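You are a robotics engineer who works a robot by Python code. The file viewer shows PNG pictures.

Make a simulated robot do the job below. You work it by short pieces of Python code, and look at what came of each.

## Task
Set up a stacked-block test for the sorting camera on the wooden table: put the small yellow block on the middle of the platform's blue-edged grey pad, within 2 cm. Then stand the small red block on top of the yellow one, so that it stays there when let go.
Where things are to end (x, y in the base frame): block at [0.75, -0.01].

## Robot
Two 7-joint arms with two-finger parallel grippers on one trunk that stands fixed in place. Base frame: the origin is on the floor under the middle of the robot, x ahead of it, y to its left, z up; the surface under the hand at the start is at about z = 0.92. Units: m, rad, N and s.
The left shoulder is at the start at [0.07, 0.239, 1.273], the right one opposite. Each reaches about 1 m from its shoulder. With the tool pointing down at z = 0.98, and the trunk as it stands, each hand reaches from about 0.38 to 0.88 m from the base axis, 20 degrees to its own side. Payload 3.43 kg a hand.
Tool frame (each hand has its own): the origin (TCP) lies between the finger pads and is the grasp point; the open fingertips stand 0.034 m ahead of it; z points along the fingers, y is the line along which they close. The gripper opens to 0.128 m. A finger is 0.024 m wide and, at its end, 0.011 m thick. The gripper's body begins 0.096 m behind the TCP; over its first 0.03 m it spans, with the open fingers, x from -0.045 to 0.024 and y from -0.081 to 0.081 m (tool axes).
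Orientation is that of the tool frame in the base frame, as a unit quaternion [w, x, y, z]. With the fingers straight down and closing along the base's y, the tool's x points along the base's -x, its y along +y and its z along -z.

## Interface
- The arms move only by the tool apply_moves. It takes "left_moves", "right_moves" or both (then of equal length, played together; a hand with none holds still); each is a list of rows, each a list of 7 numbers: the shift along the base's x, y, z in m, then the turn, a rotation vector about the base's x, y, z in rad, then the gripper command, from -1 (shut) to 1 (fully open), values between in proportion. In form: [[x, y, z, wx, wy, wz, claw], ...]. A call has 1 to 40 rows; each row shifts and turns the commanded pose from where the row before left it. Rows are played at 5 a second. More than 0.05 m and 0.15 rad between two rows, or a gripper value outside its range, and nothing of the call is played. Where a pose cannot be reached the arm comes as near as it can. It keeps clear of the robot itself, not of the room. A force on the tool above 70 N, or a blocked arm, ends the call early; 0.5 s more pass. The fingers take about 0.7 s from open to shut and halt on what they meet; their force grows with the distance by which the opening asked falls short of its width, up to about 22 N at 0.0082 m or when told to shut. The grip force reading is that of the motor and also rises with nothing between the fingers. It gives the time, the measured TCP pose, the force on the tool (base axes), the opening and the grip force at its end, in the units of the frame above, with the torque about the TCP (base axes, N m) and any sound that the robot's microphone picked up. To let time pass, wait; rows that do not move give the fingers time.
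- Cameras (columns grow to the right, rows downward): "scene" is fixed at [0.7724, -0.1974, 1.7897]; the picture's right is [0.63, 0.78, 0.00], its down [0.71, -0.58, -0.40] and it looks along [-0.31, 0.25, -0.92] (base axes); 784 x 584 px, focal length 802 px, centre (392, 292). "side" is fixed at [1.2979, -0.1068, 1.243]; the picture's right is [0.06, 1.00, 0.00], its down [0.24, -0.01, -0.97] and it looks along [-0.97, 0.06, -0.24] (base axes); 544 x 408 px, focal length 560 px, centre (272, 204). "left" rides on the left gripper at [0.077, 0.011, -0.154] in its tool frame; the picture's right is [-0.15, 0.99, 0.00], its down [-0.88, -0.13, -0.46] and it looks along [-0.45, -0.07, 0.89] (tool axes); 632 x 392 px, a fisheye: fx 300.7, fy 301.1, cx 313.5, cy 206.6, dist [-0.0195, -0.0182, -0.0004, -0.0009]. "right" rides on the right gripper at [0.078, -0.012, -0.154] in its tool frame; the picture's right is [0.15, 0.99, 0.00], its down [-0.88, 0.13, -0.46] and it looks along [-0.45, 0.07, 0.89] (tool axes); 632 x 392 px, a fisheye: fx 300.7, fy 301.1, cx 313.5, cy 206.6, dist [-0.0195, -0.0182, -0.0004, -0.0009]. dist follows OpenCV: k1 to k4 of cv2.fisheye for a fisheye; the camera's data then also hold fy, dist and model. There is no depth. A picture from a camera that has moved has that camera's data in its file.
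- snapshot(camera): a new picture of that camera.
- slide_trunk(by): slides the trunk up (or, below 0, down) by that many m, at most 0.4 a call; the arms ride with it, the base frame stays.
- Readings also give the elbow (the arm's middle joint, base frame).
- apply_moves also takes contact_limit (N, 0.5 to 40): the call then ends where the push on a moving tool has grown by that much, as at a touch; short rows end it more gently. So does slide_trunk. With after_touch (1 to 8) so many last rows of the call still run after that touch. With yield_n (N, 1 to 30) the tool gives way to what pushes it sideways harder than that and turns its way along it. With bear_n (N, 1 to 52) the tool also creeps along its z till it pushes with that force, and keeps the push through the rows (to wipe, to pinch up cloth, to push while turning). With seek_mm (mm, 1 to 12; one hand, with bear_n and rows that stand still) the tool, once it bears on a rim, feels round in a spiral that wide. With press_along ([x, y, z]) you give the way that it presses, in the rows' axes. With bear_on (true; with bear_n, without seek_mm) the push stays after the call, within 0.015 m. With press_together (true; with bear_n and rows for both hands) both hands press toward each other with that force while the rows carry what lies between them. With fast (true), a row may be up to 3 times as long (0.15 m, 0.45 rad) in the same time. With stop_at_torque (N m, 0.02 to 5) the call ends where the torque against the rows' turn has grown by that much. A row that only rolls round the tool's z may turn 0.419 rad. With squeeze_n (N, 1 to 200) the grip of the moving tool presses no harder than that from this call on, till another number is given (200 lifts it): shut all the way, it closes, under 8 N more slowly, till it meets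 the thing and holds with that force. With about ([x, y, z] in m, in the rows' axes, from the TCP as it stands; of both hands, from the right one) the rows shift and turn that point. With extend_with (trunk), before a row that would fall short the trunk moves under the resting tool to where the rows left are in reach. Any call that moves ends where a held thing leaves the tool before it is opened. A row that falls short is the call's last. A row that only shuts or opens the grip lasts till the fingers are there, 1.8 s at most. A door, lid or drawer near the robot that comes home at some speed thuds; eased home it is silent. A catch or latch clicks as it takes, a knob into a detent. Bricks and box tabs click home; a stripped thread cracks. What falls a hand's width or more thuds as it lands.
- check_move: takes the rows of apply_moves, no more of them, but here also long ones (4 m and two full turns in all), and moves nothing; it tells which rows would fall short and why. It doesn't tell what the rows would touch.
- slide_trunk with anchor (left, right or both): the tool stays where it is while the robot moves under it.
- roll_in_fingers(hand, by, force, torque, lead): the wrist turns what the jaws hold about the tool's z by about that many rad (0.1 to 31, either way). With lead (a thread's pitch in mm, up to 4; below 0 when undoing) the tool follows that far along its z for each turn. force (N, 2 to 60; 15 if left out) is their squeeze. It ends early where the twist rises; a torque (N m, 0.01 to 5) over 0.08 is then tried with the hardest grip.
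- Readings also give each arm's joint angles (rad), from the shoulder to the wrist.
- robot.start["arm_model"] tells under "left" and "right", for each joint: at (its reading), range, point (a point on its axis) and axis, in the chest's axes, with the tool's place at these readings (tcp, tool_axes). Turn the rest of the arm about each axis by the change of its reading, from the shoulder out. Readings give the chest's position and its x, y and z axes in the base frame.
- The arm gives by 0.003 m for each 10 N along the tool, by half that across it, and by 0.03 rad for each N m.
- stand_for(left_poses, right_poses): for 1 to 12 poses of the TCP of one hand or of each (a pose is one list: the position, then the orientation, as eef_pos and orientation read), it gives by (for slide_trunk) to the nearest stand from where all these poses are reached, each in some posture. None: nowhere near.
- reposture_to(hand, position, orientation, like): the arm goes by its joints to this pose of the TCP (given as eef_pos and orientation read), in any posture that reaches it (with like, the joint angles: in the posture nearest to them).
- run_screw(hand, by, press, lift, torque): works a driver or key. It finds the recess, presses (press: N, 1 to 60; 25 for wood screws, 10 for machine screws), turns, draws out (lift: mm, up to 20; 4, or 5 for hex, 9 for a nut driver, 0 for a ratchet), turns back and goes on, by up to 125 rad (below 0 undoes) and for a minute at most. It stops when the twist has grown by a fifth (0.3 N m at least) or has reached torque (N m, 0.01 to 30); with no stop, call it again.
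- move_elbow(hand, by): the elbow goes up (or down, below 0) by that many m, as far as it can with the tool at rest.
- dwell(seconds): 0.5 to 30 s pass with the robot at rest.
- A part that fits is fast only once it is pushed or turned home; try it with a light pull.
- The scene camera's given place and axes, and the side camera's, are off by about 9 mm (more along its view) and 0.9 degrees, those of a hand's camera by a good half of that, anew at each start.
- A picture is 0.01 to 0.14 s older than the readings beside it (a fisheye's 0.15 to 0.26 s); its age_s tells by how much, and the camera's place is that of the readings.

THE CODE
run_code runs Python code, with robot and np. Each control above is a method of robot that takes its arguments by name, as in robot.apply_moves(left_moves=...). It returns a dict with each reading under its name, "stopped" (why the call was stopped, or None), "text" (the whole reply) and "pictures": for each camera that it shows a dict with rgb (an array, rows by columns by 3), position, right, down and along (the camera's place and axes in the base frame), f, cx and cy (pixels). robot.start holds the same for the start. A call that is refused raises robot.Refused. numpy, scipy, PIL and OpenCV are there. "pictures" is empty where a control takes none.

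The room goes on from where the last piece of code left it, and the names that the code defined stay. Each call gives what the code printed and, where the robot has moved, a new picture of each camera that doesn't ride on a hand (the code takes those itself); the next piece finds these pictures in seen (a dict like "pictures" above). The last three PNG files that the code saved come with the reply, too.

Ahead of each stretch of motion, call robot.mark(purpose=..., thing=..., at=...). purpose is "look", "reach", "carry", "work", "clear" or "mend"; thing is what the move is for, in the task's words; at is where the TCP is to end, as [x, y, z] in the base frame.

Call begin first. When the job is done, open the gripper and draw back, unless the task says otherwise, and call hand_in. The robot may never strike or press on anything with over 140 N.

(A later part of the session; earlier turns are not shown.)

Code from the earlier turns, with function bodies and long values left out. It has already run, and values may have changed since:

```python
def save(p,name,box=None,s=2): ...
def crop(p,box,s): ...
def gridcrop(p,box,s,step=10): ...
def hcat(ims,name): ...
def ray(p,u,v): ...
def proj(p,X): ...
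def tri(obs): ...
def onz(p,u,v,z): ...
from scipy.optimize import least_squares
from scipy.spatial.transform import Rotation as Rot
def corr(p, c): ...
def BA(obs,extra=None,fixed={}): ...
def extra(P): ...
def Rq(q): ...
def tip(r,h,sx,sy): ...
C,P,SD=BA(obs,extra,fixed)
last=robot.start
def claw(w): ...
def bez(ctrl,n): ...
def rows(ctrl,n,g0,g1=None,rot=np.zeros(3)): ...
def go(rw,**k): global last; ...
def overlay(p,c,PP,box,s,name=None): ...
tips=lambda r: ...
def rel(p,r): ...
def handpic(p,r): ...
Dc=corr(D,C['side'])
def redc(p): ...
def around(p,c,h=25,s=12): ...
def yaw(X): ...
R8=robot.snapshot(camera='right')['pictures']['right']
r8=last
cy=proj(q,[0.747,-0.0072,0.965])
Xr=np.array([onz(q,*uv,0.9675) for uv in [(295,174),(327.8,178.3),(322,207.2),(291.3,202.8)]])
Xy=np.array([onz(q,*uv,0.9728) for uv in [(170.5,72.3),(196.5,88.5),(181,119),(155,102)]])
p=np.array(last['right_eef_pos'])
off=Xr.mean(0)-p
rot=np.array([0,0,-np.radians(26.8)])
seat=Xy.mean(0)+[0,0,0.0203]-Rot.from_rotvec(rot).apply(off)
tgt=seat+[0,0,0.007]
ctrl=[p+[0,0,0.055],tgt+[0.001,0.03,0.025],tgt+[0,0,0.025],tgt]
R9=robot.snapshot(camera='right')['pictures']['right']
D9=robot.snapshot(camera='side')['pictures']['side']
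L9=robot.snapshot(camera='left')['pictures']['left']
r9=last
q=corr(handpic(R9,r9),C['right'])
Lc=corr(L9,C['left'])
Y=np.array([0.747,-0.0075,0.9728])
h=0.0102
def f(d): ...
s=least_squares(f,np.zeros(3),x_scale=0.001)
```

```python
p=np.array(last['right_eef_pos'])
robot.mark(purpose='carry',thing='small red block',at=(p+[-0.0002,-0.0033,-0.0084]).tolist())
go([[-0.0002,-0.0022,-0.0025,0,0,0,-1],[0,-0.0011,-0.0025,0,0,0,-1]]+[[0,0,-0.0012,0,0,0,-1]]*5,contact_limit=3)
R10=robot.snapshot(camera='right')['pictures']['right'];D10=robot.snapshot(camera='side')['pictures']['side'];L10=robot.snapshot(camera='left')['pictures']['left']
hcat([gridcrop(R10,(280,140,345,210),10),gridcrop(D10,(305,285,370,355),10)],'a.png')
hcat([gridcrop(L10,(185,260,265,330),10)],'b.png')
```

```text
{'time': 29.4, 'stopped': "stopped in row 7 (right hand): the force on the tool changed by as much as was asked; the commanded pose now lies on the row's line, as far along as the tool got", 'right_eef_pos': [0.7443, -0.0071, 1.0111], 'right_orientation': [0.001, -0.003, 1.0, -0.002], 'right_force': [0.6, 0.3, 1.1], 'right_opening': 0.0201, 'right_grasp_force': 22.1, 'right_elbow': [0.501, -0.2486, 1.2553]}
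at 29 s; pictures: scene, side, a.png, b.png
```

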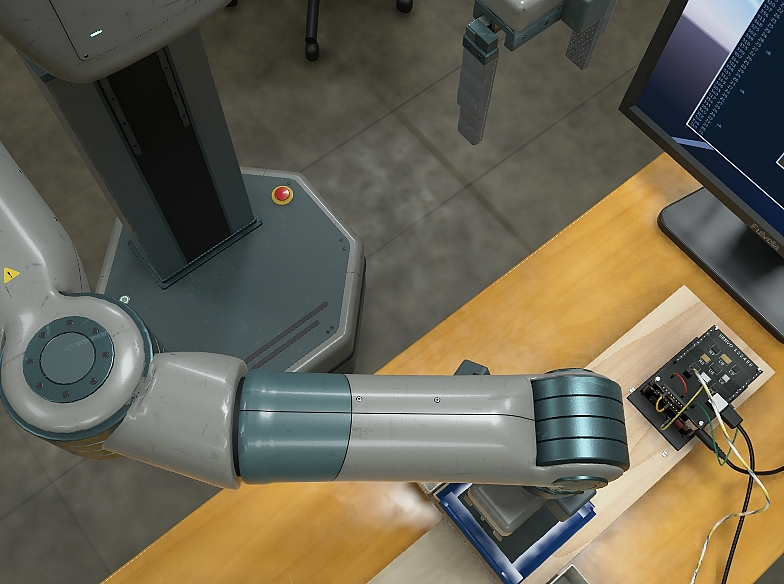

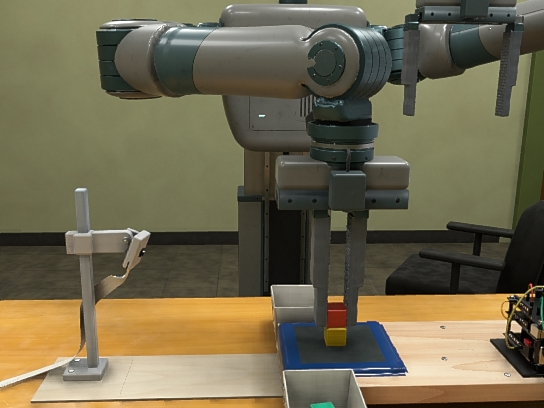

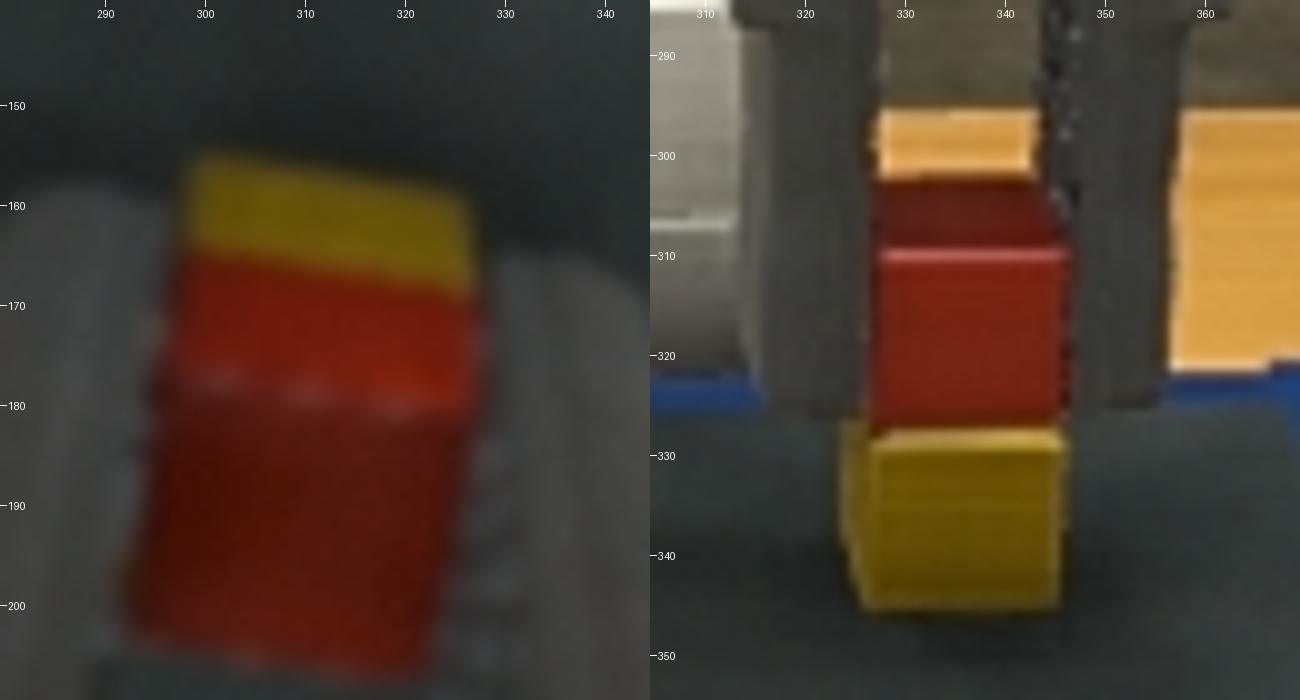

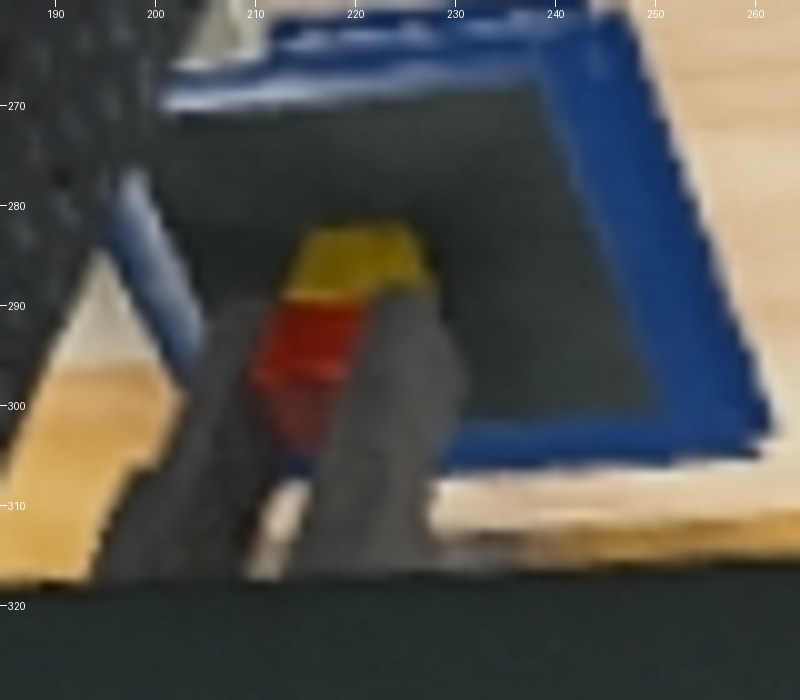

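```python
p=np.array(last['right_eef_pos']);end=[0.59,-0.12,1.16]
robot.mark(purpose='clear',thing='small red block',at=end)
g=claw(0.05)
go([[0,0,0,0,0,0,g]]+rows([p+[0,0,0.09],p+[-0.03,-0.01,0.14],end],11,g,1))
S11=robot.snapshot(camera='scene')['pictures']['scene'];D11=robot.snapshot(camera='side')['pictures']['side'];L11=robot.snapshot(camera='left')['pictures']['left']
hcat([gridcrop(S11,(450,435,590,575),5,20),gridcrop(D11,(300,285,370,355),10)],'a.png')
hcat([gridcrop(L11,(185,255,265,325),10)],'b.png');print(last['text'][-300:])
```

```text
{'time': 32.6, 'stopped': None, 'right_eef_pos': [0.5891, -0.1217, 1.1605], 'right_orientation': [0.0, -0.001, 1.0, 0.0], 'right_force': [-0.4, 0.9, 0.3], 'right_opening': 0.1278, 'right_grasp_force': 0.0, 'right_elbow': [0.4546, -0.427, 1.3262]}
408, 1.765, -1.419, 1.77, -1.881]
right_elbow: [0.4546, -0.427, 1.3262]
right joints allow a turn about the tool's z of: [5.236, -1.047]
trunk travel left (down, up): [-0.753, 0.187]
chest position: [0.0049, 0.0016, 1.272]
chest axes: [[1.0, 0.0, -0.0044], [0.0, 1.0, -0.0005], [0.0044, 0.0005, 1.0]]
at 33 s; pictures: scene, side, a.png, b.png
```

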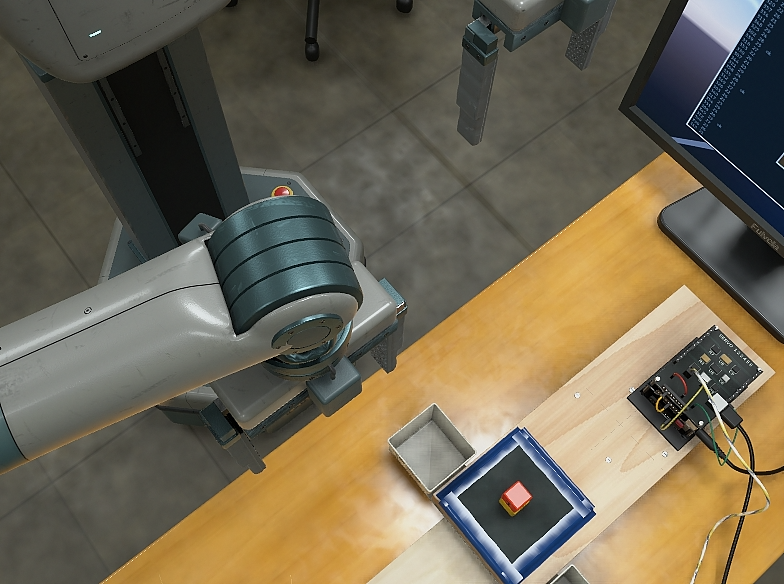

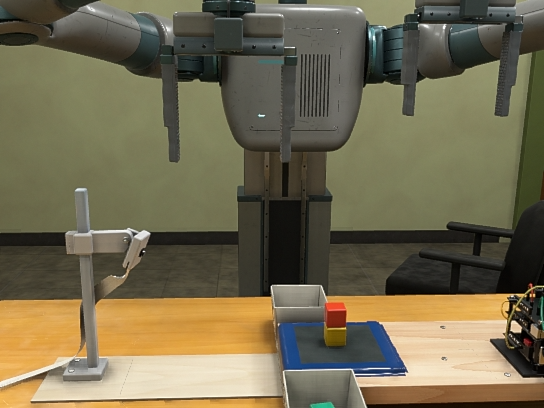

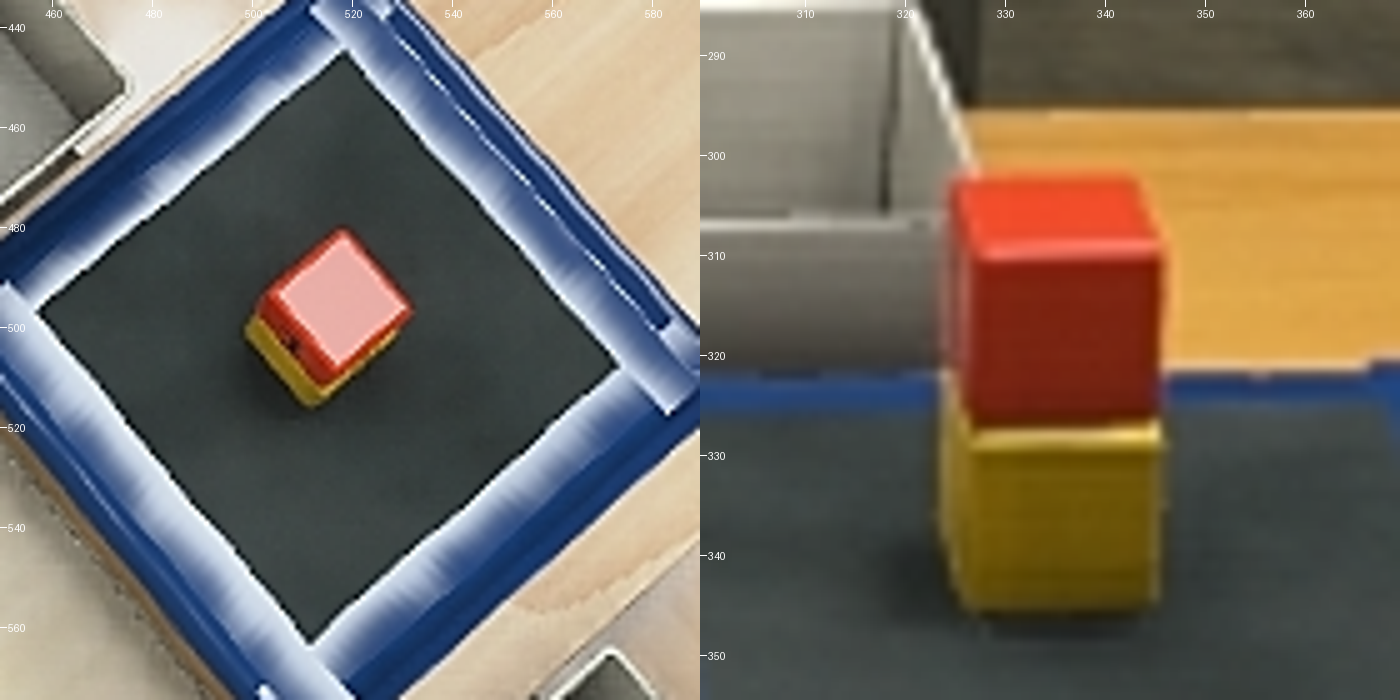

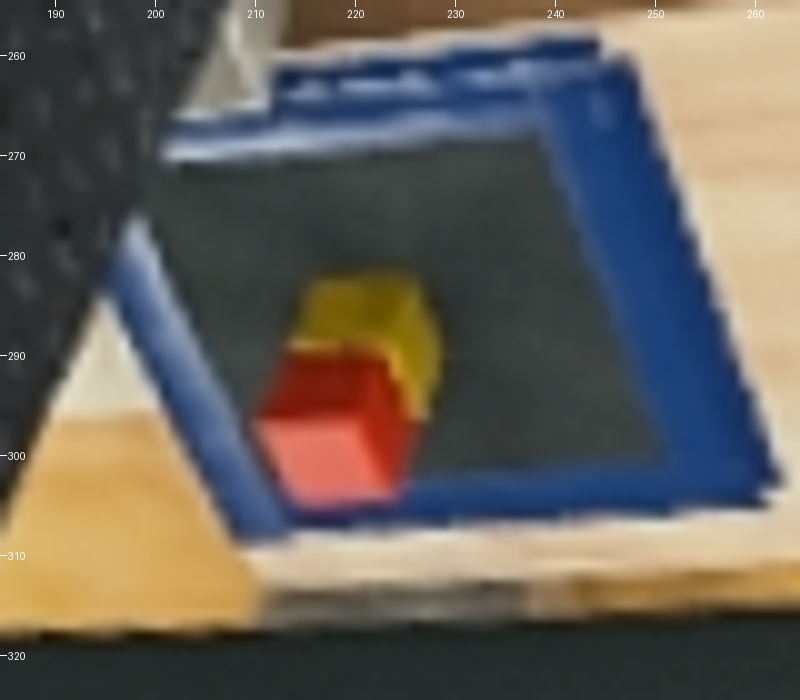

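Request:
hand_in()

```text
Handed in.
```

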